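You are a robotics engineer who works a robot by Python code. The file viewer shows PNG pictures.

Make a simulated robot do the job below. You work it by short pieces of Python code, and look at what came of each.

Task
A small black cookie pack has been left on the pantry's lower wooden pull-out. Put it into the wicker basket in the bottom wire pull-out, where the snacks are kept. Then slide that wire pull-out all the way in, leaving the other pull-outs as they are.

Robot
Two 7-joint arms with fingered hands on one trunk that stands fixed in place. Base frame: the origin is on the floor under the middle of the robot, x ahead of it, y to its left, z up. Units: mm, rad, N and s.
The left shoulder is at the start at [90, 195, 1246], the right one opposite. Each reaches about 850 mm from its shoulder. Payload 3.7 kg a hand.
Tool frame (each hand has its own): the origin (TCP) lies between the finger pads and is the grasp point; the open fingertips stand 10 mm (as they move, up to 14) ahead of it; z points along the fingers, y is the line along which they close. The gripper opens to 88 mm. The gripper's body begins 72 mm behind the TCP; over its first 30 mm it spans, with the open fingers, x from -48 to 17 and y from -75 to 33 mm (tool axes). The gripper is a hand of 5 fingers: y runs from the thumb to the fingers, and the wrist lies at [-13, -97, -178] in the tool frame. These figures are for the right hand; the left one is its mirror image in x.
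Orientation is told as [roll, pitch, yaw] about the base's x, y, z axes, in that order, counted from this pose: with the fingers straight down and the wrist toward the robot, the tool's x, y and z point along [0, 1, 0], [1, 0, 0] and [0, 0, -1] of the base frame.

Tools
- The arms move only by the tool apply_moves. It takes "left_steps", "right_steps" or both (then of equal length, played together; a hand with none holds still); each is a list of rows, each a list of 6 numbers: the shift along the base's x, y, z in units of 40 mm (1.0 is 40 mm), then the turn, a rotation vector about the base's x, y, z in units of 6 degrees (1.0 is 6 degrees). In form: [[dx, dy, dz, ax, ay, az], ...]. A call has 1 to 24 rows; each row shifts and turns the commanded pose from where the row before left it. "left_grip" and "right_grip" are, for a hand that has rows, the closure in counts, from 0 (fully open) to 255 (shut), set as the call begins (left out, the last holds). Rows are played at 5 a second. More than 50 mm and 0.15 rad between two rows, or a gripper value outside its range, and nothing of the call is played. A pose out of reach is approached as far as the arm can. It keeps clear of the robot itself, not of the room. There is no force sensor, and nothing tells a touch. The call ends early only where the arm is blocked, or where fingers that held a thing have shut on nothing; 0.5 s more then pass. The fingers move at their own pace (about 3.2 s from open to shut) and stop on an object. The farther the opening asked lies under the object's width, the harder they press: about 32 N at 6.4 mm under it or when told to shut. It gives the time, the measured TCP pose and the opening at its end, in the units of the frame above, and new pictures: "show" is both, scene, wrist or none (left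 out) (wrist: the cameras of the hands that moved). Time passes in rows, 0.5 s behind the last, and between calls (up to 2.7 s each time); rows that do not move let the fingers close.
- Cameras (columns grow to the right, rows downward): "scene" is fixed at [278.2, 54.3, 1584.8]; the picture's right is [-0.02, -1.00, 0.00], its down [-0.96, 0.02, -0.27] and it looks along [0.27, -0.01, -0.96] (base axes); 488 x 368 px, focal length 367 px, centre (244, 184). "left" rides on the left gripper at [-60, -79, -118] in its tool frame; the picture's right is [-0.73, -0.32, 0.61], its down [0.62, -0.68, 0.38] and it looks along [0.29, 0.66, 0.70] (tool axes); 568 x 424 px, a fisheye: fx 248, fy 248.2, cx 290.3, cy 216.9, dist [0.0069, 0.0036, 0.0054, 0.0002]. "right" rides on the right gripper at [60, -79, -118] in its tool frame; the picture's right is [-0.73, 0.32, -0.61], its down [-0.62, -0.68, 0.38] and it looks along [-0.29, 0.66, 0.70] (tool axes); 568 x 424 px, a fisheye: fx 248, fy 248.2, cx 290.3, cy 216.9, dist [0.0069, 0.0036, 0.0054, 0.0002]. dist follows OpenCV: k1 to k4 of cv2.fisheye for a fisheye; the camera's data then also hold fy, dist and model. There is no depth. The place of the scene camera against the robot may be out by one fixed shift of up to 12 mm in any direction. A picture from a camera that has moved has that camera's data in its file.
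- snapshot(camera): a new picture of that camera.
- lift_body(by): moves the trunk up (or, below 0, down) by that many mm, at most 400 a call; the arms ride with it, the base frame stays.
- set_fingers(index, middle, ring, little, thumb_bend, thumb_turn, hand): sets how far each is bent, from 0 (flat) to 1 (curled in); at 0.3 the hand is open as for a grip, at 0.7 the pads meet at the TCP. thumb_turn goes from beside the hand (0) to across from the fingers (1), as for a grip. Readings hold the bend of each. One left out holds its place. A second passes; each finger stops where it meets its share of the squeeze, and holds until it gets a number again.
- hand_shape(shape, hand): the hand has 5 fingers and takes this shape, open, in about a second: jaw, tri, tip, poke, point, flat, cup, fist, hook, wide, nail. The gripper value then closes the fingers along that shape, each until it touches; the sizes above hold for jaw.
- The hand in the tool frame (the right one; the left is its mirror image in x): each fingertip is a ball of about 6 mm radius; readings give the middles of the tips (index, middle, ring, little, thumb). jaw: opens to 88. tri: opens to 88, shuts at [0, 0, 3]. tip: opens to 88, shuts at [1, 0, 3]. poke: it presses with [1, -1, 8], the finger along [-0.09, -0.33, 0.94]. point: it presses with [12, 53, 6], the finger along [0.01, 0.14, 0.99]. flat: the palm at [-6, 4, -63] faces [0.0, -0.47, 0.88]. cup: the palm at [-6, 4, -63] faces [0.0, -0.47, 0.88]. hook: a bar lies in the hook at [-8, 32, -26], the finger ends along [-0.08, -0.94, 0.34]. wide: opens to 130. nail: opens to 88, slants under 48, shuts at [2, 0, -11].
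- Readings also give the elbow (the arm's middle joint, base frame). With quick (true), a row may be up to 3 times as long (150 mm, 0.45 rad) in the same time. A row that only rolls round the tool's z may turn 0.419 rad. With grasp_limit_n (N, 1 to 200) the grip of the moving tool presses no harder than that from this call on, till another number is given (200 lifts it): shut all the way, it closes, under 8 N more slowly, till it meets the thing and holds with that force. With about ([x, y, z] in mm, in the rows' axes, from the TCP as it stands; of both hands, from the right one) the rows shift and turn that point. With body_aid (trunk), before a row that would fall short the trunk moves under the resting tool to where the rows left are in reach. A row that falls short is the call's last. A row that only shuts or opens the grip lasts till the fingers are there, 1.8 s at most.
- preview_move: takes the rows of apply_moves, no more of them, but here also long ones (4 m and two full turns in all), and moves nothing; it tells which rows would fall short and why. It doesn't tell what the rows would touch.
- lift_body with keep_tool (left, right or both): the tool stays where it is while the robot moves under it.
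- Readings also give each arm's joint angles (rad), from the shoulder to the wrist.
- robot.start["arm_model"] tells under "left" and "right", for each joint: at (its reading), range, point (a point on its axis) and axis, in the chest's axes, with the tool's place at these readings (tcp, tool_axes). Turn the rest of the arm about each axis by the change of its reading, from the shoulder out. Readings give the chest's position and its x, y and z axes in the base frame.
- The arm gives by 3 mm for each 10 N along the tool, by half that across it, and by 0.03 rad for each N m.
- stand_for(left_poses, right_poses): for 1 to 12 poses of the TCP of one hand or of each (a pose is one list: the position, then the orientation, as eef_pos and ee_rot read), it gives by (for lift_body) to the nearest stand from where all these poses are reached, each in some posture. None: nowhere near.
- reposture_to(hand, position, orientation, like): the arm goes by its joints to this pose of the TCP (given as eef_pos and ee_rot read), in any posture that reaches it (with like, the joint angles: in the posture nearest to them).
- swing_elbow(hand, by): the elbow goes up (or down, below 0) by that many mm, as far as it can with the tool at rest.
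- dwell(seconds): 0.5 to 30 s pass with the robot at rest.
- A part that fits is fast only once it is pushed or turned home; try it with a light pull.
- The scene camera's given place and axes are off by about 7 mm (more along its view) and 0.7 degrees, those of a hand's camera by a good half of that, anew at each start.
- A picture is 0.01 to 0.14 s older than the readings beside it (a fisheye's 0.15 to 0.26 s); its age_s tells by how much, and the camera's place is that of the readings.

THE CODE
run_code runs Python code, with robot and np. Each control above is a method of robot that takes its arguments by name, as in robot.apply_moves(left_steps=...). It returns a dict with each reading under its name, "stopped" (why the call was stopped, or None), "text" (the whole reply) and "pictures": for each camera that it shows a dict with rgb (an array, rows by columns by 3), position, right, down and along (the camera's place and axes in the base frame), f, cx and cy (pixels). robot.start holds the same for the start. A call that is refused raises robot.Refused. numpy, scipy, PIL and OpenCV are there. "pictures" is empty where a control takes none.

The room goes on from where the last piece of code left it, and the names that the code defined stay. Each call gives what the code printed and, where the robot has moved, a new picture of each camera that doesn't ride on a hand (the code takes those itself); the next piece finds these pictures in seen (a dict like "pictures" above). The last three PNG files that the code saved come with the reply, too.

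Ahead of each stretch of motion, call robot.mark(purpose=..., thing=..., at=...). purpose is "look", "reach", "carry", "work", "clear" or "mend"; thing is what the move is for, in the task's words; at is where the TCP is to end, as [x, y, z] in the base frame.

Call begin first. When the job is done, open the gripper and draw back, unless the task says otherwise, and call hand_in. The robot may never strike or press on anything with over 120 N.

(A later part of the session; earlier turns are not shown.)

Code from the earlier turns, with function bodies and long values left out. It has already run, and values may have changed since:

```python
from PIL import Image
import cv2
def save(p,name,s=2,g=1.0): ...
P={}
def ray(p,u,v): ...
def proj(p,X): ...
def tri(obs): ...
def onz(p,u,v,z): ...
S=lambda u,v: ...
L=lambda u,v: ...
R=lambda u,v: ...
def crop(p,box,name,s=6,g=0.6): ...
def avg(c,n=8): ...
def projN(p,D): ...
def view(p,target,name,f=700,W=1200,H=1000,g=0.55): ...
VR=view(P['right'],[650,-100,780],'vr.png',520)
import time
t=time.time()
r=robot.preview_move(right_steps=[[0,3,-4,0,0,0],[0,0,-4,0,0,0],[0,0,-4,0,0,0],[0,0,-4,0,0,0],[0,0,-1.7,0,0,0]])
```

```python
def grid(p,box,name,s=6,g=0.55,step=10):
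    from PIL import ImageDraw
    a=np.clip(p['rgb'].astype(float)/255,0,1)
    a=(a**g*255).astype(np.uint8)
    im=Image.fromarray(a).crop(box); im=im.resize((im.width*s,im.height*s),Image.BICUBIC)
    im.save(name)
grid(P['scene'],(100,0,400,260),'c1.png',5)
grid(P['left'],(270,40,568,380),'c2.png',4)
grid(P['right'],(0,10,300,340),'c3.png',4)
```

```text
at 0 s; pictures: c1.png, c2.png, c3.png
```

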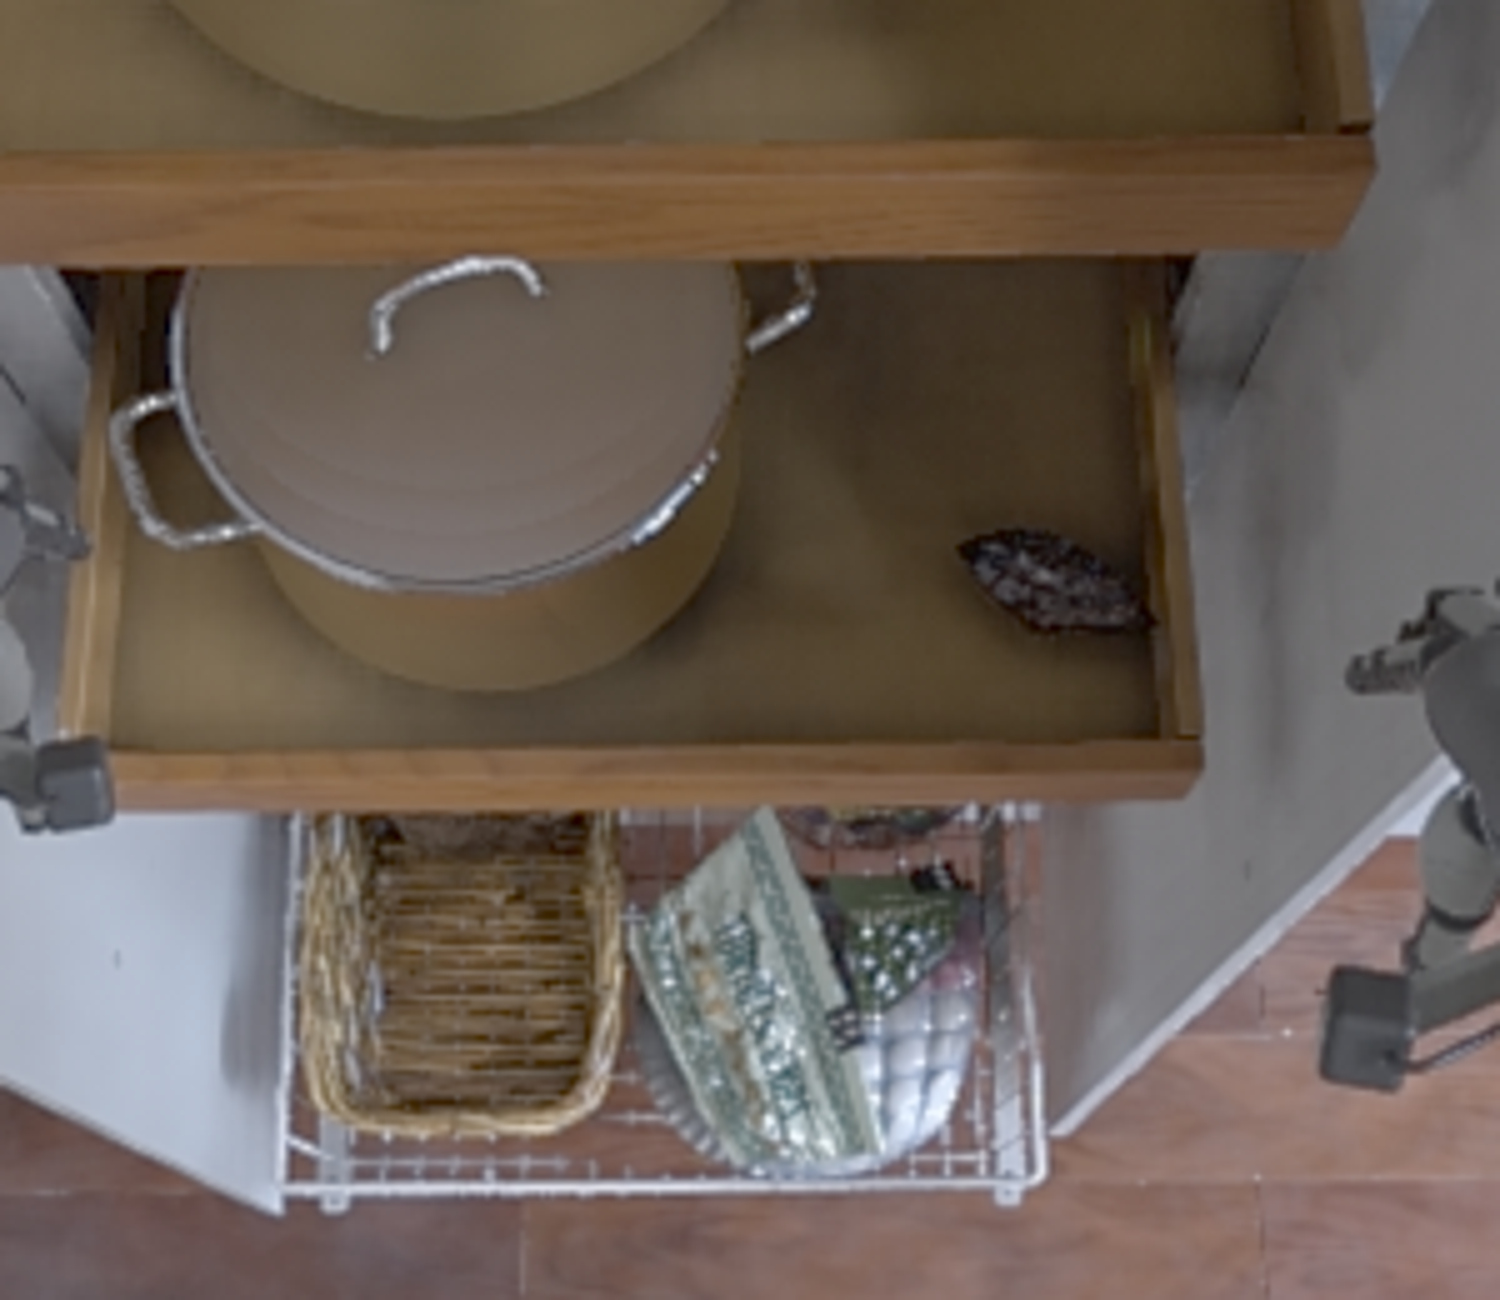

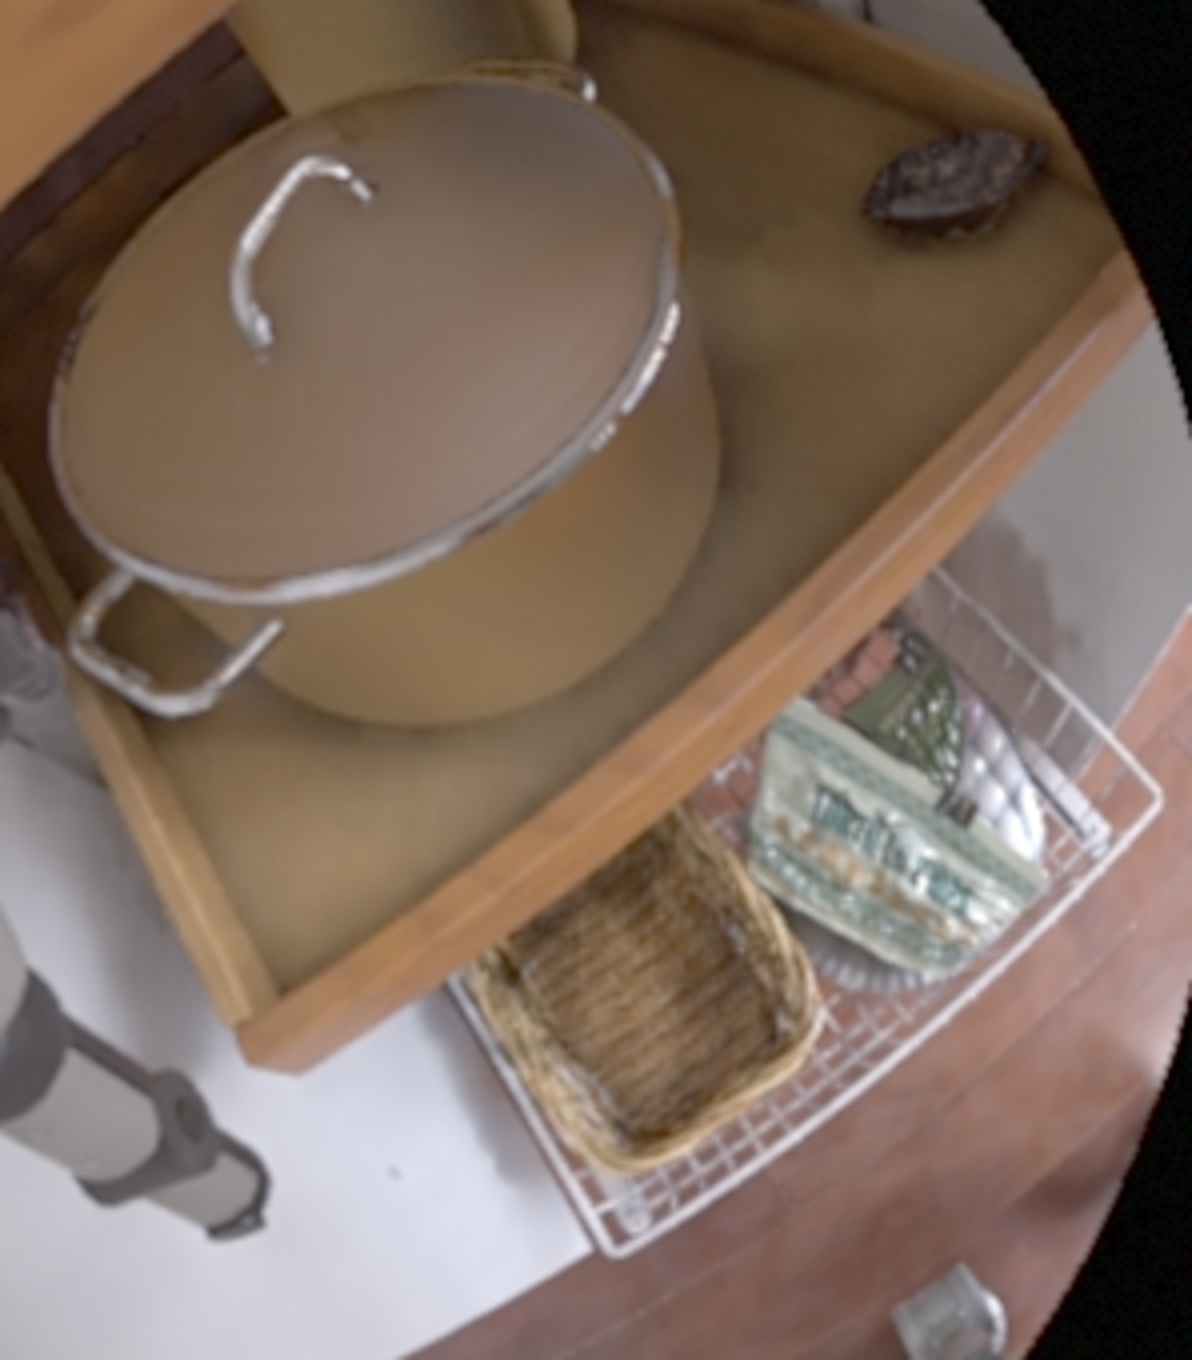

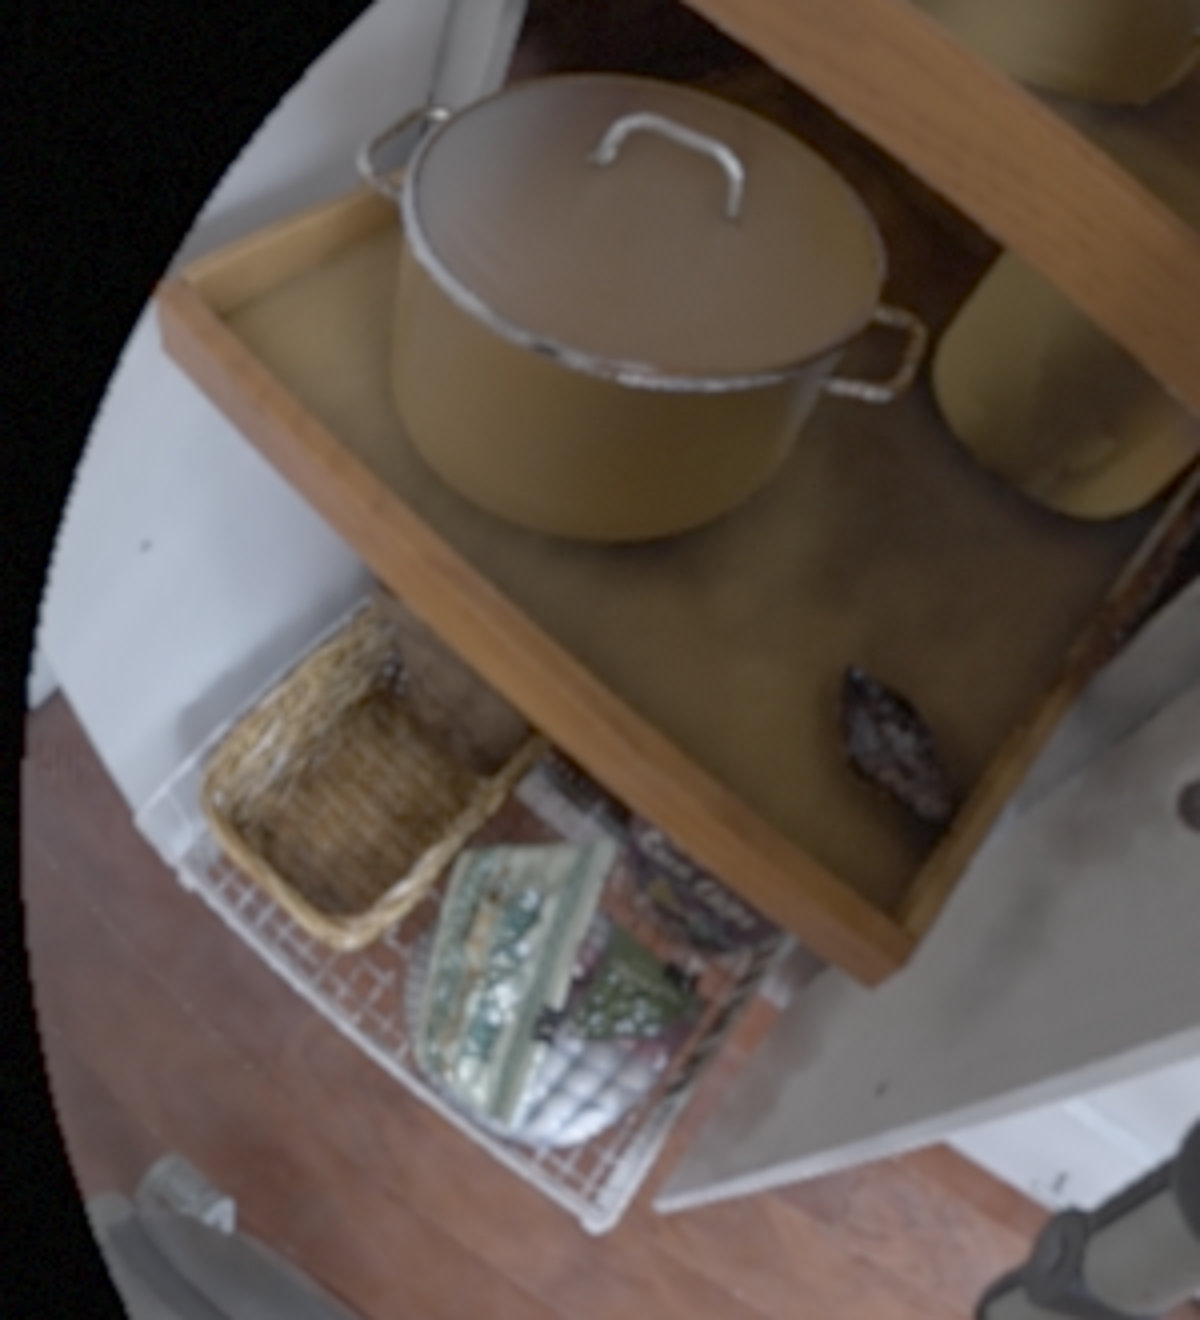

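```python
from scipy.optimize import least_squares
from scipy.spatial.transform import Rotation as Rot
s5=lambda u,v:('scene',100+u/5-.5,v/5-.5)
l4=lambda u,v:('left',270+u/4-.5,40+v/4-.5)
r4=lambda u,v:('right',u/4-.5,10+v/4-.5)
s3=lambda u,v:('scene',u/3-.5,v/3-.5)
l2=lambda u,v:('left',u/2-.5,v/2-.5)
r2=lambda u,v:('right',u/2-.5,v/2-.5)
OB={
'lid1':[s5(377,355),l4(262,352),r4(602,163)],
'lid2':[s5(541,296),l4(371,198),r4(733,216)],
'packL':[s5(957,548),l4(863,210),r4(850,663)],
'packR':[s5(1157,622),l4(1049,148)],
'doorLspot':[s5(118,958),l4(394,1172),r4(146,546)],
'doorRspot':[s5(1247,868),r4(882,1089)],
'lowFRtop':[s5(1203,770),r4(903,962)],
'lowFRtopback':[s5(1200,738),r4(918,937)],
'lowFRbot':[s5(1184,797),r4(873,987)],
'lowFLtop':[l4(250,1062),r4(158,292)],
'lowFLbot':[l4(298,1074),r4(163,348)],
'lowFLtopback':[l4(236,1028),r4(183,277)],
'wireFL':[s5(284,1190),l4(615,1254),r4(138,822)],
'wireFR':[s5(1042,1180),l4(1160,800),r4(605,1226)],
'greenTop':[s5(765,805),r4(615,842)],
'greenL':[s5(630,925),l4(750,868),r4(464,850)],
'clip':[s5(845,1027),l4(958,806),r4(549,1024)],
'railL':[s5(335,1203),l4(637,1218),r4(187,880)],
'railR':[s5(1008,1195),l4(1098,845),r4(594,1222)],
'doorRbot':[s5(1052,1133),r4(657,1205)],
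'upFRtop':[s5(1377,165),r2(709,259)],
'upFRbot':[s5(1338,247),r2(669,288)],
'upFLtop':[s3(181,119),l2(305,329)],
'upFLtopback':[s3(182,91),l2(307,314)],
'basketFR':[s5(583,1112),l4(818,1035),r4(352,942)],
'basketFL':[s5(335,1108),l4(615,1166),r4(208,795)],
'potHandleR':[s5(750,345),r4(826,385)],
}
R0=np.array([[0,1,0],[1,0,0],[0,0,-1.]]).T
def Rtool(rpy): return Rot.from_euler('xyz',rpy).as_matrix()@R0
def adj(p,x):
    q=dict(p);M=np.array([p['right'],p['down'],p['along']]).T
    q['position']=p['position']+M@x[:3]
    M=M@Rot.from_rotvec(x[3:6]).as_matrix()
    q['right'],q['down'],q['along']=M.T
    return q
names=list(OB)
X0=np.array([tri([(P[c],u,v) for c,u,v in OB[n]])[0] for n in names])
st=robot.start
def tipw(r,h,i): return np.array(r[h+'_eef_pos'])+Rtool(r[h+'_ee_rot'])@np.array(r[h+'_fingertips'][i])
for h in ['left','right']:
    for i in [0,4]:
        print(h,i,(proj(P['scene'],tipw(st,h,i))+.5-[100,0])*5,(proj(P[h],tipw(st,h,i))+.5)*2)
cams=['scene','left','right']
def res(x):
    C={c:adj(P[c],x[6*i:6*i+6]) for i,c in enumerate(cams)}
    X=dict(zip(names,x[18:].reshape(-1,3)))
    r=[]
    for n in names:
        for c,u,v in OB[n]: r+=list((proj(C[c],X[n])-[u,v])/0.6)
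    r+=list(x[0:3]/[4,4,7])+list(x[3:6]/0.008)
    for i in [6,12]: r+=list(x[i:i+3]/2.5)+list(x[i+3:i+6]/0.0045)
    for a,b in [('lowFRtop','lowFLtop'),('lowFRbot','lowFLbot'),('upFRtop','upFLtop'),('wireFL','wireFR'),('railL','railR'),('lid1','lid2'),('lowFRtop','lowFRtopback'),('lowFLtop','lowFLtopback')]:
        r.append((X[a][2]-X[b][2])/1.)
    return np.array(r)
sol=least_squares(res,np.r_[np.zeros(18),X0.ravel()],loss='soft_l1',x_scale='jac')
print(sol.x[:18].reshape(3,6).round(4),sol.cost)
CAL={c:sol.x[6*i:6*i+6] for i,c in enumerate(cams)}
C={c:adj(P[c],CAL[c]) for c in cams}
for n,X in zip(names,sol.x[18:].reshape(-1,3)): print(n,X.round(1),tri([(C[c],u,v) for c,u,v in OB[n]]))
def vline(obs):
    A=[];b=[]
    for c,u,v in obs:
        o,d=ray(C[c],u,v);n=np.array([-d[1],d[0]]);A.append(n);b.append(n@o[:2])
    x=np.linalg.lstsq(np.array(A),np.array(b),rcond=None)[0];return x.round(1),(np.array(A)@x-b).round(1)
print('right door inner edge',vline([s5(1052,1133),s5(1440,758),s3(1464,168),r4(657,1205),r4(1200,1025),r2(1130,293)]))
print('left door edge',vline([s5(280,1215),s5(0,1085),l4(590,1252),l4(400,1358),r4(57,688)]))
```

```text
left 0 [ 61.41851067 581.05735082] [559.92684461 417.12997604]
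left 4 [ 23.29984021 848.46501484] [657.45289609 677.3587932 ]
right 0 [1354.42330059  707.91597538] [604.31875811 416.51072309]
right 4 [1412.45355218 1024.37808534] [510.19807679 674.19943941]
[[ 1.3980e-01  5.2494e+00 -3.5420e+00 -2.5000e-03 -6.5000e-03 -4.1000e-03]
 [ 1.8422e+00 -5.7620e-01  1.6136e+00 -1.2000e-03 -1.0000e-04 -2.1000e-03]
 [ 3.5770e-01 -2.1110e+00 -1.1908e+00 -3.6000e-03  1.7000e-03  1.1000e-03]] 20.79989402604698
lid1 [715.4 197.8 905.5] (array([715.9, 197.8, 904.7]), [[-0.1, -0.5], [0.5, 0.0], [-0.4, 0.0]])
lid2 [742.1 128.4 905.9] (array([740.2, 128.6, 908.4]), [[-0.2, -0.3], [-0.3, -0.8], [-0.5, 0.6]])
packL [680.2 -60.2 788.9] (array([680.2, -60.2, 788.9]), [[0.1, -0.2], [-0.1, -0.1], [-0.3, 0.1]])
packR [ 637.7 -152.6  788.1] (array([ 638.3, -152.5,  788.6]), [[0.1, 0.6], [-0.6, -0.5]])
doorLspot [542.5 406.2 557.2] (array([542.7, 406.2, 557.5]), [[0.1, 0.6], [-0.3, -0.2], [0.2, -0.3]])
doorRspot [ 543.4 -209.   702.6] (array([ 544. , -209.5,  701.3]), [[-0.2, 0.1], [0.2, 0.0]])
lowFRtop [ 561.4 -164.3  799.4] (array([ 559. , -163.1,  804.8]), [[-0.1, 0.0], [0.1, 0.0]])
lowFRtopback [ 576.5 -164.3  799.4] (array([ 576.1, -164.2,  800.3]), [[-0.2, 0.1], [0.2, 0.0]])
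lowFRbot [ 562.  -165.8  759.4] (array([ 563.4, -166.6,  756.1]), [[-0.0, -0.0], [0.0, 0.0]])
lowFLtop [561.2 356.  799.3] (array([561.7, 356.9, 797.7]), [[0.1, 0.4], [0.2, -0.2]])
lowFLbot [560.6 356.8 759.5] (array([560.4, 356.7, 759.8]), [[0.1, 0.2], [0.1, -0.1]])
lowFLtopback [575.8 355.5 799.4] (array([575.5, 355. , 800.5]), [[-0.0, -0.1], [-0.1, 0.0]])
wireFL [433.6 352.  358.4] (array([433.7, 352.3, 357.3]), [[-0.1, 0.3], [0.1, -0.1], [0.2, -0.3]])
wireFR [ 434.5 -154.4  358.5] (array([ 434.4, -154.2,  359.2]), [[-0.3, -0.3], [0.2, 0.3], [0.3, 0.2]])
greenTop [702.2  23.9 361.4] (array([702.3,  23.8, 361.1]), [[0.1, -0.4], [-0.4, 0.2]])
greenL [611.2 120.4 355.5] (array([611.9, 120.3, 356.4]), [[-0.1, 1.0], [-0.3, -0.5], [0.3, -0.5]])
clip [538.8 -27.4 368.1] (array([538.9, -27.4, 367.7]), [[0.3, -0.2], [-0.1, 0.0], [-0.3, 0.1]])
railL [444.1 348.  211.4] (array([444.6, 348.1, 210.4]), [[0.2, -0.2], [0.1, 1.1], [0.7, -0.4]])
railR [ 444.4 -155.   211.5] (array([ 444.2, -154.8,  212.6]), [[0.1, -0.6], [0.2, 0.6], [0.1, 0.1]])
doorRbot [ 506.5 -209.4  101.1] (array([ 506.8, -209.6,   99.7]), [[-0.1, -0.3], [-0.0, 0.2]])
upFRtop [ 676.  -167.1 1065.5] (array([ 677.1, -167.5, 1064.6]), [[0.1, -0.0], [-0.1, -0.1]])
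upFRbot [ 670.7 -165.1 1029.6] (array([ 670.9, -165.1, 1029.5]), [[0.2, -0.0], [-0.2, -0.1]])
upFLtop [ 673.   357.2 1066. ] (array([ 672.6,  357. , 1066.2]), [[0.1, -0.0], [-0.0, 0.1]])
upFLtopback [ 690.8  358.8 1066.4] (array([ 690.8,  358.8, 1066.3]), [[-0.0, 0.0], [0.1, -0.0]])
basketFR [484.9 150.5 344.4] (array([486.9, 150.2, 337. ]), [[1.0, 0.3], [-1.0, -1.3], [-1.4, 0.3]])
basketFL [489.8 320.8 360. ] (array([489.8, 320.6, 360.2]), [[-0.3, -0.2], [0.2, -0.2], [-0.1, 0.2]])
potHandleR [740.3  39.5 867.5] (array([740.2,  39.5, 867.6]), [[-0.3, 0.3], [0.4, -0.0]])
right door inner edge (array([ 513.1, -215.6]), array([ 0.4, -0.1, -0.1, -0.2, -0.8,  0.7]))
left door edge (array([441.5, 408. ]), array([ 0.8,  0.1,  0.4,  0.8, -1. ]))
at 0 s; pictures: none, as the robot has not moved
```

```python
KN=[(s5(75,548),tipw(st,'left',0)),(s5(1362,675),tipw(st,'right',0))]
def res2(x):
    r=list(res(x));Cs=adj(P['scene'],x[:6])
    for (c,u,v),X in KN: r+=list((proj(Cs,X)-[u,v])/1.2)
    return np.array(r)
sol=least_squares(res2,sol.x,loss='soft_l1',x_scale='jac')
print(sol.x[:18].reshape(3,6).round(4),sol.cost,res2(sol.x)[-4:])
CAL={c:sol.x[6*i:6*i+6] for i,c in enumerate(cams)}
C={c:adj(P[c],CAL[c]) for c in cams}
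XX=dict(zip(names,sol.x[18:].reshape(-1,3)))
for n in ['packL','packR','lowFRtop','lowFRbot','wireFL','wireFR','upFRbot']: print(n,XX[n].round(1))
def T(*o): return tri([(C[c],u,v) for c,u,v in o])
def onax(o,ax,val):
    c,u,v=o;p=C[c] if isinstance(c,str) else c
    q,d=ray(p,u,v);return (q+d*(val-q[ax])/d[ax]).round(1)
print('floor/left wall line',[onax(o,1,343.5) for o in [s5(112,740),s5(125,600),r4(228,316),r4(390,228),l4(275,990),l4(160,760)]])
print('floor/right wall line',[onax(o,1,-152) for o in [s5(1160,730),s5(1135,420),l4(800,75),l4(1085,190)]])
print('face frame R inner',vline([s5(1195,258),s5(1172,325),r2(735,185),r2(970,25),l2(935,80),l2(915,0)]))
print('face frame L inner',vline([s5(52,268),s5(92,345),l2(115,107),l2(318,240),r4(527,0),r4(505,80)]))
print('basket bottom back', T(s5(385,855),r4(385,690)),T(s5(578,855),r4(480,775)))
# orthographic top views of the pack at z=788
def ortho(p,z,x0,x1,y0,y1,s=4,g=.5):
    xs=np.arange(x1,x0,-1/s);ys=np.arange(y1,y0,-1/s)
    Y,X=np.meshgrid(ys,xs);D=np.stack([X,Y,np.full_like(X,z)],-1)-p['position']
    mu,mv=projN(p,D)
    im=cv2.remap(p['rgb'].astype(np.float32),mu.astype(np.float32),mv.astype(np.float32),cv2.INTER_CUBIC)
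    im=np.ascontiguousarray((np.clip(im/255,0,1)**g*255).astype(np.uint8))
    stp=20 if s>=3 else 50
    for x in range(int(np.ceil(x0/stp))*stp,x1,stp):
        cv2.putText(im,str(x),(0,int((x1-x)*s)),0,.4,(255,255,0))
        for y in range(int(np.ceil(y0/stp))*stp,y1,stp):
            cv2.circle(im,(int((y1-y)*s),int((x1-x)*s)),1,(0,255,255),-1)
    for y in range(int(np.ceil(y0/stp))*stp,y1,stp): cv2.putText(im,str(y),(int((y1-y)*s)-12,12),0,.4,(255,255,0))
    return im
Image.fromarray(np.hstack([ortho(C[c],788,590,730,-175,-45) for c in cams])).save('c1.png')
for z in [400,350,300]:
    for pit in [0,-0.25,0.3]:
        print(z,pit,[robot.stand_for(left_poses=[[x,180,z,0,pit,0]]).get('by') for x in [380,430,500,560,650,700,740,780,820]])
for z in [830,785]:
    print(robot.stand_for(left_poses=[[660,-108,z,0,0,-0.42]]).get('by'))
print(robot.preview_move(left_steps=[[0,-5,-1,0,0,-2],[2.5,-4.8,-2.5,0,0,-2],[0.9,0,-1.8,0,0,0]],right_steps=[[-1,-4,-1,0,0,2],[-1,-2,-2,0,0,2],[0,0,-1,0,0,2]])['text'])
```

```text
[[ 1.0023e+00  8.2662e+00 -1.8500e+00 -2.6000e-03 -6.4000e-03 -3.8000e-03]
 [ 3.8893e+00  5.7420e-01  3.7720e-01 -1.7000e-03  1.3000e-03 -1.8000e-03]
 [-5.2060e-01 -1.3000e-01 -1.7232e+00 -4.8000e-03  9.0000e-04  1.1000e-03]] 22.12570658715515 [-0.04303656  0.66728676  0.22100936  0.62112113]
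packL [676.6 -60.8 788.9]
packR [ 634.2 -152.9  788.2]
lowFRtop [ 558.  -164.5  799.7]
lowFRbot [ 558.5 -166.   759.8]
wireFL [430.4 349.9 360.9]
wireFR [ 431.1 -154.5  360.9]
upFRbot [ 666.7 -165.2 1029.1]
floor/left wall line [array([592.8, 343.5, 768.4]), array([666.8, 343.5, 765.9]), array([594. , 343.5, 767.7]), array([708.5, 343.5, 773.6]), array([587.9, 343.5, 772. ]), array([713.8, 343.5, 768.8])]
floor/right wall line [array([ 584.8, -152. ,  780.4]), array([ 746.6, -152. ,  782.9]), array([ 784.1, -152. ,  765. ]), array([ 613.2, -152. ,  776.4])]
face frame R inner (array([ 789.4, -164.2]), array([ 2.4,  3.1, -4.7,  2.6, -1. , -0.5]))
face frame L inner (array([792.5, 359.1]), array([ 0.4, -0.9,  0.4, -0.2, -0.3,  0.5]))
basket bottom back (array([687.9, 303.7, 291.2]), [[0.0, -0.2], [-0.1, 0.1]]) (array([666.3, 155.4, 353.6]), [[0.1, -0.4], [-0.3, 0.2]])
400 0 [None, None, -100.0, None, None, None, None, None, None]
400 -0.25 [None, None, None, None, None, None, None, None, None]
400 0.3 [-100.0, -100.0, None, None, None, None, None, None, None]
350 0 [None, None, None, None, None, None, None, None, None]
350 -0.25 [None, None, None, None, None, None, None, None, None]
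350 0.3 [None, None, None, None, None, None, None, None, None]
300 0 [None, None, None, None, None, None, None, None, None]
300 -0.25 [None, None, None, None, None, None, None, None, None]
300 0.3 [None, None, None, None, None, None, None, None, None]
-100.0
-100.0
right hand would fall short: row 1, 2 (row 1: joint 4 at its end (1 is at the shoulder); short by 166.0 mm and 0.209 rad; another posture of the arm reaches the last pose; with body_aid the robot looks for a place from which the rows are in reach)
left fingertips at the last pose, as now bent (base frame): [[704.0, -131.0, 785.0], [710.0, -119.0, 784.0], [716.0, -106.0, 787.0], [719.0, -93.0, 803.0], [615.0, -86.0, 786.0]]
right fingertips at the last pose, as now bent (base frame): [[398.0, -355.0, 905.0], [407.0, -365.0, 904.0], [415.0, -377.0, 907.0], [421.0, -388.0, 923.0], [320.0, -417.0, 906.0]]
at 0 s; pictures: scene, c1.png
```

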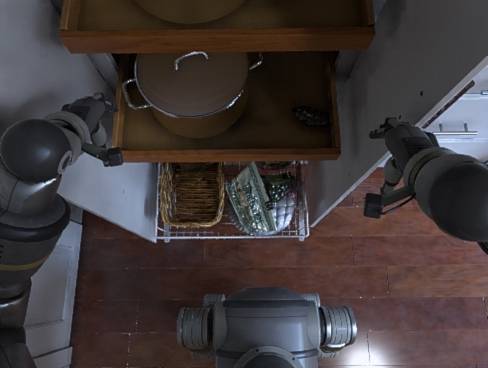

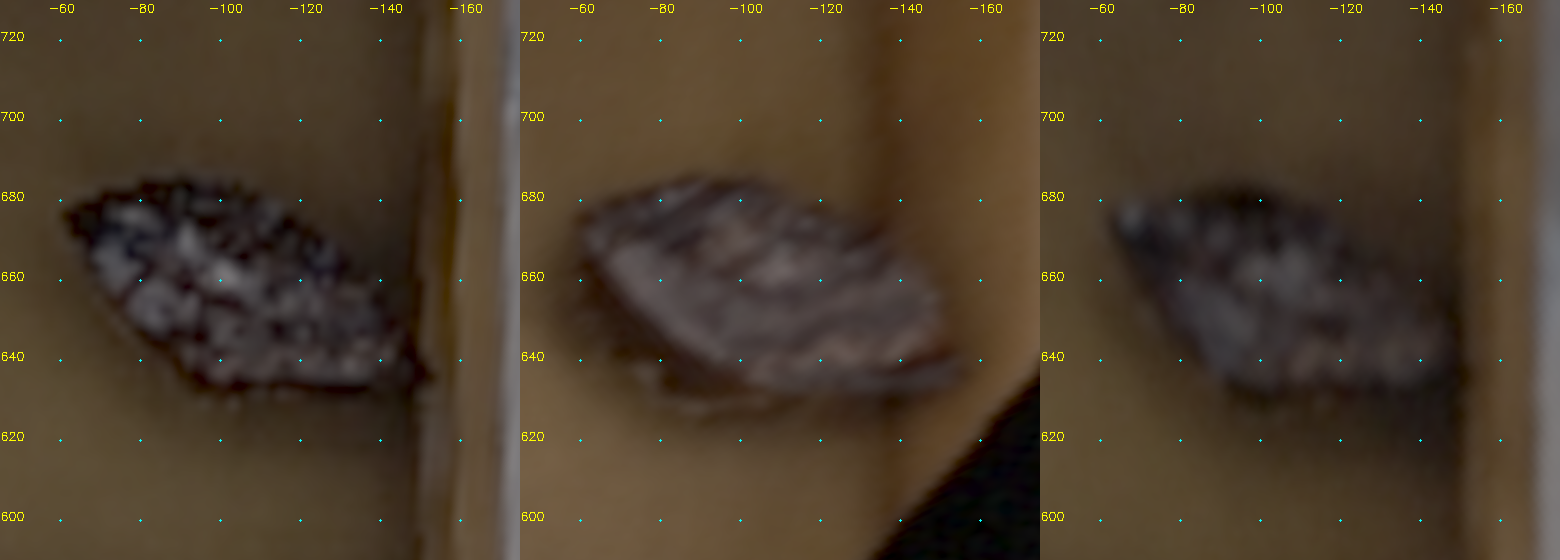

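```python
for rp in [[400,-480,800,0,0,0],[330,-450,700,0,0,0.5]]:
  print(rp,robot.stand_for(right_poses=[rp]).get('by'))
  for z in [400,350,300]:
    for pit in [0,-0.25,0.3]:
        print(z,pit,[robot.stand_for(left_poses=[[x,180,z,0,pit,0]],right_poses=[rp]).get('by') for x in [380,430,500,560,650,700,740,780,820]])
AM=st['arm_model']
def fk(h,q,cp,cR):
    m=AM[h];pts=np.array(m['point']+[m['tcp']],float);ax=np.array(m['axis'],float);Rt=np.array(m['tool_axes']).T
    for i in range(7):
        Rr=Rot.from_rotvec(ax[i]/np.linalg.norm(ax[i])*(q[i]-m['at'][i])).as_matrix()
        pts[i+1:]=(pts[i+1:]-pts[i])@Rr.T+pts[i];ax[i+1:]=ax[i+1:]@Rr.T;Rt=Rr@Rt
    return pts@cR.T+cp,cR@Rt,ax@cR.T
def chest(r): return np.array(r['chest position']),np.array(r['chest axes']).T
for h in ['left','right']:
    print(fk(h,st[h+'_joint angles'],*chest(st))[0].round(0))
    print(fk(h,np.zeros(7),np.zeros(3),np.eye(3))[0].round(0))
```

```text
[400, -480, 800, 0, 0, 0] 0.0
400 0 [None, None, -100.0, None, None, None, None, None, None]
400 -0.25 [None, None, None, None, None, None, None, None, None]
400 0.3 [-100.0, -100.0, None, None, None, None, None, None, None]
350 0 [None, None, None, None, None, None, None, None, None]
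350 -0.25 [None, None, None, None, None, None, None, None, None]
350 0.3 [None, None, None, None, None, None, None, None, None]
300 0 [None, None, None, None, None, None, None, None, None]
300 -0.25 [None, None, None, None, None, None, None, None, None]
300 0.3 [None, None, None, None, None, None, None, None, None]
[330, -450, 700, 0, 0, 0.5] 0.0
400 0 [None, None, -100.0, None, None, None, None, None, None]
400 -0.25 [None, None, None, None, None, None, None, None, None]
400 0.3 [-100.0, -100.0, None, None, None, None, None, None, None]
350 0 [None, None, None, None, None, None, None, None, None]
350 -0.25 [None, None, None, None, None, None, None, None, None]
350 0.3 [None, None, None, None, None, None, None, None, None]
300 0 [None, None, None, None, None, None, None, None, None]
300 -0.25 [None, None, None, None, None, None, None, None, None]
300 0.3 [None, None, None, None, None, None, None, None, None]
[[  91.  125. 1245.]
 [  91.  195. 1245.]
 [ 113.  264. 1176.]
 [ 193.  421. 1021.]
 [ 283.  392. 1061.]
 [ 429.  298. 1177.]
 [ 462.  298. 1133.]
 [ 526.  286.  999.]]
[[  20.  125.    0.]
 [  20.  195.    0.]
 [  20.  195. -100.]
 [  50.  195. -333.]
 [  20.  195. -431.]
 [  20.  195. -640.]
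 [  20.  195. -695.]
 [ -10.  182. -840.]]
[[  91. -125. 1245.]
 [  91. -195. 1245.]
 [ 142. -272. 1207.]
 [ 286. -438. 1123.]
 [ 325. -350. 1160.]
 [ 346. -160. 1245.]
 [ 379. -160. 1200.]
 [ 442. -148. 1066.]]
[[  20. -125.    0.]
 [  20. -195.    0.]
 [  20. -195. -100.]
 [  50. -195. -333.]
 [  20. -195. -431.]
 [  20. -195. -640.]
 [  20. -195. -695.]
 [ -10. -182. -840.]]
at 0 s; pictures: scene
```

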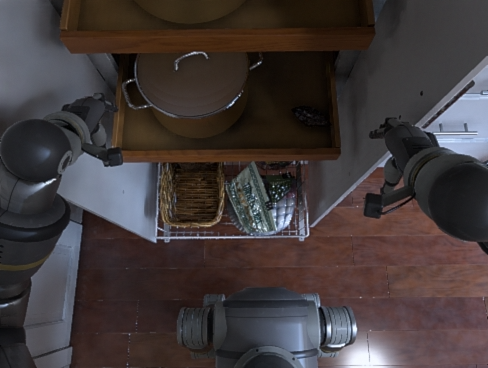

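```python
for y in [-100,0,100,180,260]:
  for z in [650,500,400,350,300]:
    xs=[350,430,500,550,620,700,760,800]
    print(y,z,'L',[robot.stand_for(left_poses=[[x,y,z,0,0,0]]).get('by') for x in xs],'R(mirror)',[robot.stand_for(right_poses=[[x,-y,z,0,0,0]]).get('by') for x in xs])
```

```text
-100 650 L [-100.0, -100.0, -100.0, -100.0, -100.0, -100.0, None, None] R(mirror) [-100.0, -100.0, -100.0, -100.0, -200.0, -200.0, -200.0, -200.0]
-100 500 L [-100.0, -100.0, -100.0, None, None, None, None, None] R(mirror) [-200.0, -200.0, -200.0, -200.0, -200.0, -200.0, None, None]
-100 400 L [None, None, None, None, None, None, None, None] R(mirror) [None, -200.0, -200.0, -200.0, -200.0, None, None, None]
-100 350 L [None, None, None, None, None, None, None, None] R(mirror) [None, None, -200.0, None, None, None, None, None]
-100 300 L [None, None, None, None, None, None, None, None] R(mirror) [None, None, None, None, None, None, None, None]
0 650 L [0.0, 0.0, -100.0, -100.0, -100.0, -100.0, None, None] R(mirror) [0.0, 0.0, -100.0, -100.0, -100.0, -200.0, -200.0, -200.0]
0 500 L [-100.0, -100.0, -100.0, -100.0, -100.0, None, None, None] R(mirror) [-100.0, -200.0, -200.0, -200.0, -200.0, -200.0, -200.0, -200.0]
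0 400 L [None, None, None, None, None, None, None, None] R(mirror) [None, None, -200.0, -200.0, -200.0, -200.0, None, None]
0 350 L [None, None, None, None, None, None, None, None] R(mirror) [None, None, -200.0, -200.0, -200.0, None, None, None]
0 300 L [None, None, None, None, None, None, None, None] R(mirror) [None, None, -200.0, None, None, None, None, None]
100 650 L [0.0, 0.0, -100.0, -100.0, -100.0, -100.0, -100.0, None] R(mirror) [0.0, 0.0, -100.0, -100.0, -100.0, -200.0, -200.0, -200.0]
100 500 L [-100.0, -100.0, -100.0, -100.0, -100.0, None, None, None] R(mirror) [-100.0, -100.0, -200.0, -200.0, -200.0, -200.0, -200.0, -200.0]
100 400 L [None, -100.0, None, None, None, None, None, None] R(mirror) [None, -100.0, -200.0, -200.0, -200.0, -200.0, None, None]
100 350 L [None, None, None, None, None, None, None, None] R(mirror) [None, None, -200.0, -200.0, -200.0, None, None, None]
100 300 L [None, None, None, None, None, None, None, None] R(mirror) [None, None, -200.0, -200.0, None, None, None, None]
180 650 L [0.0, 0.0, -100.0, -100.0, -100.0, -100.0, -100.0, None] R(mirror) [0.0, 0.0, -100.0, -100.0, -100.0, -200.0, -200.0, -200.0]
180 500 L [-100.0, -100.0, -100.0, -100.0, -100.0, None, None, None] R(mirror) [-100.0, -100.0, -100.0, -200.0, -200.0, -200.0, -200.0, -200.0]
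180 400 L [None, None, -100.0, None, None, None, None, None] R(mirror) [None, -200.0, -200.0, -200.0, -200.0, -200.0, None, None]
180 350 L [None, None, None, None, None, None, None, None] R(mirror) [None, None, -200.0, -200.0, -200.0, None, None, None]
180 300 L [None, None, None, None, None, None, None, None] R(mirror) [None, None, -200.0, -200.0, None, None, None, None]
260 650 L [0.0, 0.0, -100.0, -100.0, -100.0, -100.0, -100.0, None] R(mirror) [0.0, 0.0, -100.0, -100.0, -100.0, -200.0, -200.0, -200.0]
260 500 L [-100.0, -100.0, -100.0, -100.0, -100.0, None, None, None] R(mirror) [-100.0, -100.0, -200.0, -200.0, -200.0, -200.0, -200.0, -200.0]
260 400 L [None, -100.0, None, None, None, None, None, None] R(mirror) [None, -200.0, -200.0, -200.0, -200.0, -200.0, None, None]
260 350 L [None, None, None, None, None, None, None, None] R(mirror) [None, -200.0, -200.0, -200.0, -200.0, None, None, None]
260 300 L [None, None, None, None, None, None, None, None] R(mirror) [None, -200.0, -200.0, -200.0, None, None, None, None]
at 0 s; pictures: scene
```

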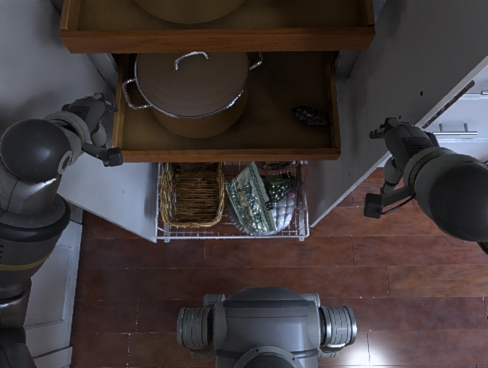

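```python
from scipy.interpolate import PchipInterpolator,CubicSpline
cur={h:np.r_[st[h+'_eef_pos'],st[h+'_ee_rot']] for h in ['left','right']}
last=st
def upd(r):
    global last
    last=r
    for h in ['left','right']: cur[h]=np.r_[r[h+'_eef_pos'],r[h+'_ee_rot']]
    print(r['text'])
def path(p0,wps,n,ramp=0.25):
    W=np.array([p0]+wps,float)
    d=np.r_[0,np.cumsum(np.linalg.norm(np.diff(W[:,:3],axis=0),axis=1)+100*np.linalg.norm(np.diff(W[:,3:],axis=0),axis=1))]
    f=PchipInterpolator(d,W)
    t=(np.arange(n)+.5)/n;v=np.minimum(1,np.minimum(t,1-t)/ramp+0.12);s=np.r_[0,np.cumsum(v)]/v.sum()
    return f(s*d[-1])
def rows(Pp):
    out=[]
    for a,b in zip(Pp[:-1],Pp[1:]):
        rv=(Rot.from_euler('xyz',b[3:])*Rot.from_euler('xyz',a[3:]).inv()).as_rotvec()
        out.append([float(x) for x in np.r_[(b[:3]-a[:3])/40,np.degrees(rv)/6]])
    return out
def sim(h,q,Pp,cp,cR,verbose=True):
    q=np.array(q,float);lim=np.array(AM[h]['range'])
    for k,p in enumerate(Pp):
        for it in range(15):
            pts,Rt,ax=fk(h,q,cp,cR)
            e=np.r_[p[:3]-pts[-1],200*Rot.from_matrix(Rtool(p[3:])@Rt.T).as_rotvec()]
            J=np.array([np.r_[np.cross(ax[i],pts[-1]-pts[i]),200*ax[i]] for i in range(7)]).T
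            q=np.clip(q+J.T@np.linalg.solve(J@J.T+100*np.eye(6),e),lim[:,0],lim[:,1])
        if verbose and (k%2==0 or k==len(Pp)-1): print(k,p[:3].round(0),'q',q.round(2),'elb',pts[3].round(0),'wr',pts[5].round(0),round(np.linalg.norm(e),1))
    return q
YAW=np.radians(-24)
PL=path(cur['left'],[[538,120,965,0,0,-0.15],[580,-30,900,0,0,-0.32],[645,-96,838,0,0,YAW]],17)
PR=path(cur['right'],[[412,-180,975,0,0,0.2],[370,-260,895,0,0,0.48],[330,-335,845,0,0,0.7]],17)
sim('left',st['left_joint angles'],PL,*chest(st));sim('right',st['right_joint angles'],PR,*chest(st))
print(robot.preview_move(left_steps=rows(PL),right_steps=rows(PR))['text'])
print(robot.preview_move(left_steps=rows(PL)+rows(path(PL[-1],[[659,-102,780,0,0,YAW]],5)))['text'])
print('left wall',onax(s3(247,640),2,0),onax(s3(210,1100),2,0),'right far',onz(VR,970,660,0),onz(VR,800,643,0))
```

```text
0 [525. 286. 999.] q [ 0.43  0.76 -0.13  2.15  0.64 -1.59  0.47] elb [ 191.  421. 1021.] wr [ 428.  298. 1176.] 0.0
2 [525. 262. 996.] q [ 0.46  0.72 -0.19  2.16  0.6  -1.61  0.49] elb [ 200.  411. 1015.] wr [ 429.  276. 1173.] 0.0
4 [528. 208. 986.] q [ 0.52  0.63 -0.32  2.17  0.52 -1.64  0.53] elb [ 222.  383. 1002.] wr [ 433.  227. 1164.] 0.0
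6 [535. 144. 972.] q [ 0.58  0.51 -0.47  2.13  0.41 -1.65  0.55] elb [244. 346. 990.] wr [ 440.  169. 1149.] 0.0
8 [544.  83. 953.] q [ 0.63  0.39 -0.6   2.04  0.32 -1.62  0.55] elb [263. 306. 981.] wr [ 451.  113. 1131.] 0.0
10 [559.  22. 929.] q [ 0.67  0.27 -0.71  1.89  0.26 -1.54  0.54] elb [278. 265. 978.] wr [ 469.   59. 1106.] 0.0
12 [580. -31. 900.] q [ 0.72  0.16 -0.78  1.68  0.22 -1.41  0.51] elb [293. 226. 981.] wr [ 492.   12. 1077.] 0.0
14 [613. -71. 866.] q [ 0.79  0.05 -0.82  1.4   0.23 -1.24  0.46] elb [310. 189. 993.] wr [ 528.  -24. 1044.] 0.0
16 [639. -92. 843.] q [ 0.85 -0.03 -0.83  1.16  0.25 -1.09  0.4 ] elb [ 324.  162. 1008.] wr [ 556.  -42. 1021.] 0.0
17 [645. -96. 838.] q [ 0.87 -0.05 -0.83  1.11  0.26 -1.06  0.39] elb [ 327.  156. 1012.] wr [ 562.  -45. 1016.] 0.0
0 [ 440. -148. 1066.] q [ 1.06  0.89 -0.87  2.51 -2.34  1.84 -1.91] elb [ 285. -438. 1123.] wr [ 345. -161. 1244.] 0.8
2 [ 436. -151. 1049.] q [ 1.    0.93 -0.89  2.51 -2.38  1.77 -1.93] elb [ 270. -448. 1119.] wr [ 345. -168. 1226.] 6.1
4 [ 425. -163. 1012.] q [ 0.88  1.04 -0.92  2.51 -2.47  1.58 -2.  ] elb [ 233. -470. 1119.] wr [ 340. -189. 1187.] 13.9
6 [ 411. -181.  973.] q [ 0.75  1.18 -0.95  2.51 -2.55  1.33 -2.08] elb [ 191. -494. 1133.] wr [ 326. -217. 1147.] 12.9
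8 [ 396. -208.  940.] q [ 0.63  1.34 -0.99  2.51 -2.61  1.06 -2.16] elb [ 154. -513. 1164.] wr [ 308. -249. 1117.] 0.0
10 [ 380. -241.  910.] q [ 0.54  1.48 -1.04  2.44 -2.65  0.76 -2.24] elb [ 127. -524. 1200.] wr [ 296. -292. 1088.] 0.0
12 [ 362. -275.  884.] q [ 0.47  1.58 -1.1   2.36 -2.68  0.51 -2.34] elb [ 112. -528. 1228.] wr [ 285. -334. 1061.] 0.0
14 [ 344. -309.  860.] q [ 0.41  1.64 -1.14  2.25 -2.65  0.28 -2.49] elb [ 104. -529. 1246.] wr [ 273. -376. 1038.] 0.0
16 [ 332. -331.  847.] q [ 0.32  1.67 -1.12  2.18 -2.54  0.15 -2.67] elb [ 103. -529. 1255.] wr [ 266. -402. 1025.] 0.0
17 [ 330. -335.  845.] q [ 0.29  1.68 -1.1   2.17 -2.5   0.12 -2.72] elb [ 103. -529. 1256.] wr [ 264. -407. 1023.] 0.0
right hand would fall short: row 2, 3, 4, 5, 6 (row 2: joint 4 at its end (1 is at the shoulder); short by 12.0 mm and 0.017 rad; another posture of the arm reaches the last pose; with body_aid the robot looks for a place from which the rows are in reach)
left fingertips at the last pose, as now bent (base frame): [[688.0, -121.0, 836.0], [694.0, -108.0, 835.0], [700.0, -95.0, 838.0], [703.0, -83.0, 854.0], [599.0, -76.0, 838.0]]
right fingertips at the last pose, as now bent (base frame): [[365.0, -299.0, 844.0], [374.0, -309.0, 843.0], [383.0, -320.0, 846.0], [390.0, -331.0, 862.0], [292.0, -367.0, 845.0]]
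every row is in reach
left fingertips at the last pose, as now bent (base frame): [[702.0, -127.0, 778.0], [708.0, -114.0, 777.0], [714.0, -102.0, 780.0], [718.0, -89.0, 796.0], [613.0, -82.0, 779.0]]
left wall [592.7 770.2   0. ] [-22.5 754.8   0. ] right far [ 748.7 -981.5    0. ] [ 792.3 -591.3    0. ]
at 0 s; pictures: scene
```

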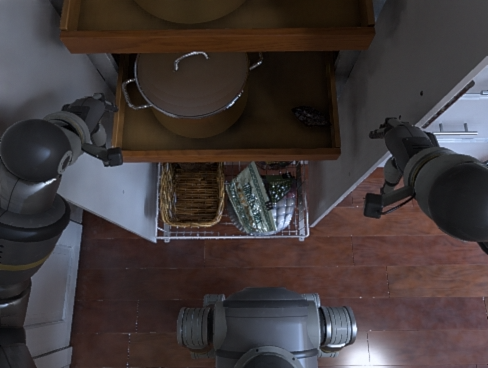

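```python
def pose_of(h,q,cp,cR):
    pts,Rt,ax=fk(h,q,cp,cR);return np.r_[pts[-1],Rot.from_matrix(Rt@R0.T).as_euler('xyz')]
HP=np.array([[20,62,9],[-48,62,9],[20,62,-50],[-48,62,-50],[0,-57,9],[-48,33,-102],[17,33,-102],[-48,-75,-102],[85,-79,-118],[60,-55,-118],[60,-105,-118],[-60,-30,-150],[-13,-10,-170]],float)
def handpts(h,p):
    H=HP*([1,1,1] if h=='right' else [-1,1,1]);return p[:3]+H@Rtool(p[3:]).T
BOX={'doorR':([507,-260,100],[790,-210,1600]),'doorL':([438,405,100],[790,430,1600]),'low':([557,-168,757],[1120,358,801]),'up':([667,-168,1027],[1200,358,1068])}
def clear(pts,rad=0):
    out={}
    for k,(lo,hi) in BOX.items():
        d=np.linalg.norm(np.maximum(0,np.maximum(np.array(lo)-pts,pts-np.array(hi))),axis=1).min()-rad;out[k]=int(d)
    return out
def armpts(h,q,cp,cR):
    pts=fk(h,q,cp,cR)[0];t=np.linspace(0,1,12)[:,None]
    return np.vstack([pts[1]+t*(pts[3]-pts[1]),pts[3]+t*(pts[5]-pts[3]),pts[5]+1.7*t*(pts[6]-pts[5])])
q0=np.array(st['right_joint angles'])
cB=(np.array([228,0,993.]),Rot.from_euler('y',0.55).as_matrix())
for q1 in [[0.25,0.9,-0.35,2.25,-2.34,1.6,-1.9],[0.2,0.8,-0.3,2.2,-2.4,1.5,-2.1],[0.1,0.8,-0.25,2.2,-2.4,1.4,-2.2]]:
    q1=np.array(q1);print(q1)
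    Q=[q0+(q1-q0)*t for t in np.linspace(0,1,9)]
    for q in Q:
        p=pose_of('right',q,*chest(st));print(p.round(2),clear(handpts('right',p))['doorR'],fk('right',q,*chest(st))[0][3].round(0))
    print('cam along',(Rtool(p[3:])@[-0.29,0.66,0.70]).round(2))
    qq=q1
    for t in np.linspace(0,1,5)[1:]:
        cp=chest(st)[0]*(1-t)+cB[0]*t;cR=Rot.from_euler('y',0.134*(1-t)+0.55*t).as_matrix()
        qq=sim('right',qq,[p-[0,0,264*t,0,0,0]],cp,cR)
```

```text
[ 0.25  0.9  -0.35  2.25 -2.34  1.6  -1.9 ]
[ 441.84 -147.88 1066.35   -0.      0.     -0.  ] 14 [ 286. -438. 1123.]
[ 4.42880e+02 -1.51310e+02  1.04811e+03  5.00000e-02  6.00000e-02
 -4.00000e-02] 5 [ 272. -439. 1106.]
[ 4.42970e+02 -1.56390e+02  1.02912e+03  9.00000e-02  1.20000e-01
 -8.00000e-02] 1 [ 257. -440. 1091.]
[ 4.41910e+02 -1.63130e+02  1.00938e+03  1.30000e-01  1.70000e-01
 -1.30000e-01] 4 [ 241. -442. 1077.]
[ 4.3950e+02 -1.7157e+02  9.8895e+02  1.6000e-01  2.3000e-01 -1.8000e-01] 8 [ 223. -443. 1065.]
[ 4.3553e+02 -1.8169e+02  9.6790e+02  1.9000e-01  2.8000e-01 -2.3000e-01] 15 [ 204. -445. 1054.]
[ 4.2979e+02 -1.9351e+02  9.4639e+02  2.0000e-01  3.4000e-01 -2.8000e-01] 4 [ 185. -446. 1046.]
[ 4.2209e+02 -2.0698e+02  9.2460e+02  2.1000e-01  3.9000e-01 -3.4000e-01] 8 [ 165. -448. 1040.]
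[ 4.1226e+02 -2.2209e+02  9.0275e+02  2.1000e-01  4.4000e-01 -4.0000e-01] 18 [ 144. -449. 1035.]
cam along [ 0.2  -0.24 -0.96]
0 [ 412. -222.  837.] q [ 0.2   0.95 -0.28  2.37 -2.36  1.57 -1.85] elb [ 151. -461.  979.] wr [ 380. -262. 1033.] 0.0
0 [ 412. -222.  771.] q [ 0.13  1.   -0.2   2.48 -2.39  1.53 -1.81] elb [ 159. -473.  928.] wr [ 380. -262.  967.] 0.0
0 [ 412. -222.  705.] q [ 0.02  1.05 -0.09  2.51 -2.44  1.47 -1.76] elb [ 165. -483.  884.] wr [ 391. -273.  888.] 27.9
0 [ 412. -222.  639.] q [-0.17  1.09  0.06  2.51 -2.52  1.39 -1.73] elb [ 167. -490.  847.] wr [ 398. -292.  802.] 71.2
[ 0.2  0.8 -0.3  2.2 -2.4  1.5 -2.1]
[ 441.84 -147.88 1066.35   -0.      0.     -0.  ] 14 [ 286. -438. 1123.]
[ 4.45510e+02 -1.46710e+02  1.04844e+03  5.00000e-02  5.00000e-02
 -2.00000e-02] 11 [ 274. -436. 1103.]
[ 4.4838e+02 -1.4780e+02  1.0294e+03  1.1000e-01  1.0000e-01 -4.0000e-02] 6 [ 259. -435. 1085.]
[ 4.50180e+02 -1.51260e+02  1.00909e+03  1.50000e-01  1.40000e-01
 -6.00000e-02] 0 [ 243. -434. 1067.]
[ 4.5057e+02 -1.5721e+02  9.8743e+02  2.0000e-01  1.9000e-01 -9.0000e-02] 0 [ 225. -432. 1052.]
[ 4.4917e+02 -1.6571e+02  9.6441e+02  2.3000e-01  2.4000e-01 -1.2000e-01] 0 [ 204. -431. 1038.]
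[ 4.4553e+02 -1.7680e+02  9.4009e+02  2.6000e-01  2.8000e-01 -1.6000e-01] 1 [ 183. -430. 1026.]
[ 4.3923e+02 -1.9051e+02  9.1466e+02  2.8000e-01  3.3000e-01 -2.0000e-01] 7 [ 160. -429. 1017.]
[ 4.2980e+02 -2.0682e+02  8.8838e+02  2.9000e-01  3.7000e-01 -2.5000e-01] 1 [ 135. -428. 1010.]
cam along [ 0.31 -0.16 -0.94]
0 [ 430. -207.  822.] q [ 0.16  0.84 -0.24  2.32 -2.42  1.48 -2.06] elb [ 141. -438.  951.] wr [ 386. -261. 1013.] 0.0
0 [ 430. -207.  756.] q [ 0.1   0.88 -0.17  2.43 -2.45  1.45 -2.03] elb [ 145. -447.  896.] wr [ 386. -261.  947.] 0.0
0 [ 430. -207.  690.] q [ 0.02  0.9  -0.09  2.51 -2.5   1.4  -2.  ] elb [ 148. -455.  846.] wr [ 387. -262.  879.] 3.9
0 [ 430. -207.  624.] q [-0.1   0.92  0.    2.51 -2.57  1.33 -1.99] elb [ 147. -459.  803.] wr [ 396. -276.  792.] 43.1
[ 0.1   0.8  -0.25  2.2  -2.4   1.4  -2.2 ]
[ 441.84 -147.88 1066.35   -0.      0.     -0.  ] 14 [ 286. -438. 1123.]
[ 4.44750e+02 -1.45180e+02  1.04639e+03  6.00000e-02  5.00000e-02
 -0.00000e+00] 13 [ 272. -436. 1101.]
[ 4.4682e+02 -1.4517e+02  1.0254e+03  1.2000e-01  1.0000e-01 -1.0000e-02] 10 [ 255. -435. 1081.]
[ 4.47730e+02 -1.48020e+02  1.00317e+03  1.70000e-01  1.40000e-01
 -2.00000e-02] 4 [ 236. -434. 1062.]
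[ 4.4710e+02 -1.5390e+02  9.7958e+02  2.2000e-01  1.9000e-01 -4.0000e-02] 0 [ 215. -433. 1046.]
[ 4.4444e+02 -1.6290e+02  9.5459e+02  2.6000e-01  2.3000e-01 -6.0000e-02] 0 [ 191. -432. 1032.]
[ 4.3923e+02 -1.7511e+02  9.2829e+02  2.9000e-01  2.7000e-01 -9.0000e-02] 4 [ 166. -431. 1021.]
[ 4.3091e+02 -1.9054e+02  9.0093e+02  3.1000e-01  3.1000e-01 -1.3000e-01] 13 [ 140. -430. 1012.]
[ 4.1892e+02 -2.0917e+02  8.7289e+02  3.2000e-01  3.4000e-01 -1.7000e-01] 12 [ 112. -429. 1007.]
cam along [ 0.35 -0.11 -0.93]
0 [ 419. -209.  807.] q [ 0.05  0.84 -0.18  2.31 -2.43  1.37 -2.17] elb [ 116. -438.  951.] wr [ 372. -271.  994.] 0.0
0 [ 419. -209.  741.] q [-0.02  0.86 -0.11  2.41 -2.46  1.33 -2.14] elb [ 119. -446.  899.] wr [ 372. -271.  928.] 0.0
0 [ 419. -209.  675.] q [-0.1   0.88 -0.03  2.5  -2.52  1.27 -2.12] elb [ 121. -451.  851.] wr [ 372. -271.  862.] 0.0
0 [ 419. -209.  609.] q [-0.21  0.88  0.05  2.51 -2.58  1.2  -2.12] elb [ 121. -452.  808.] wr [ 377. -281.  781.] 29.5
at 0 s; pictures: none, as the robot has not moved
```

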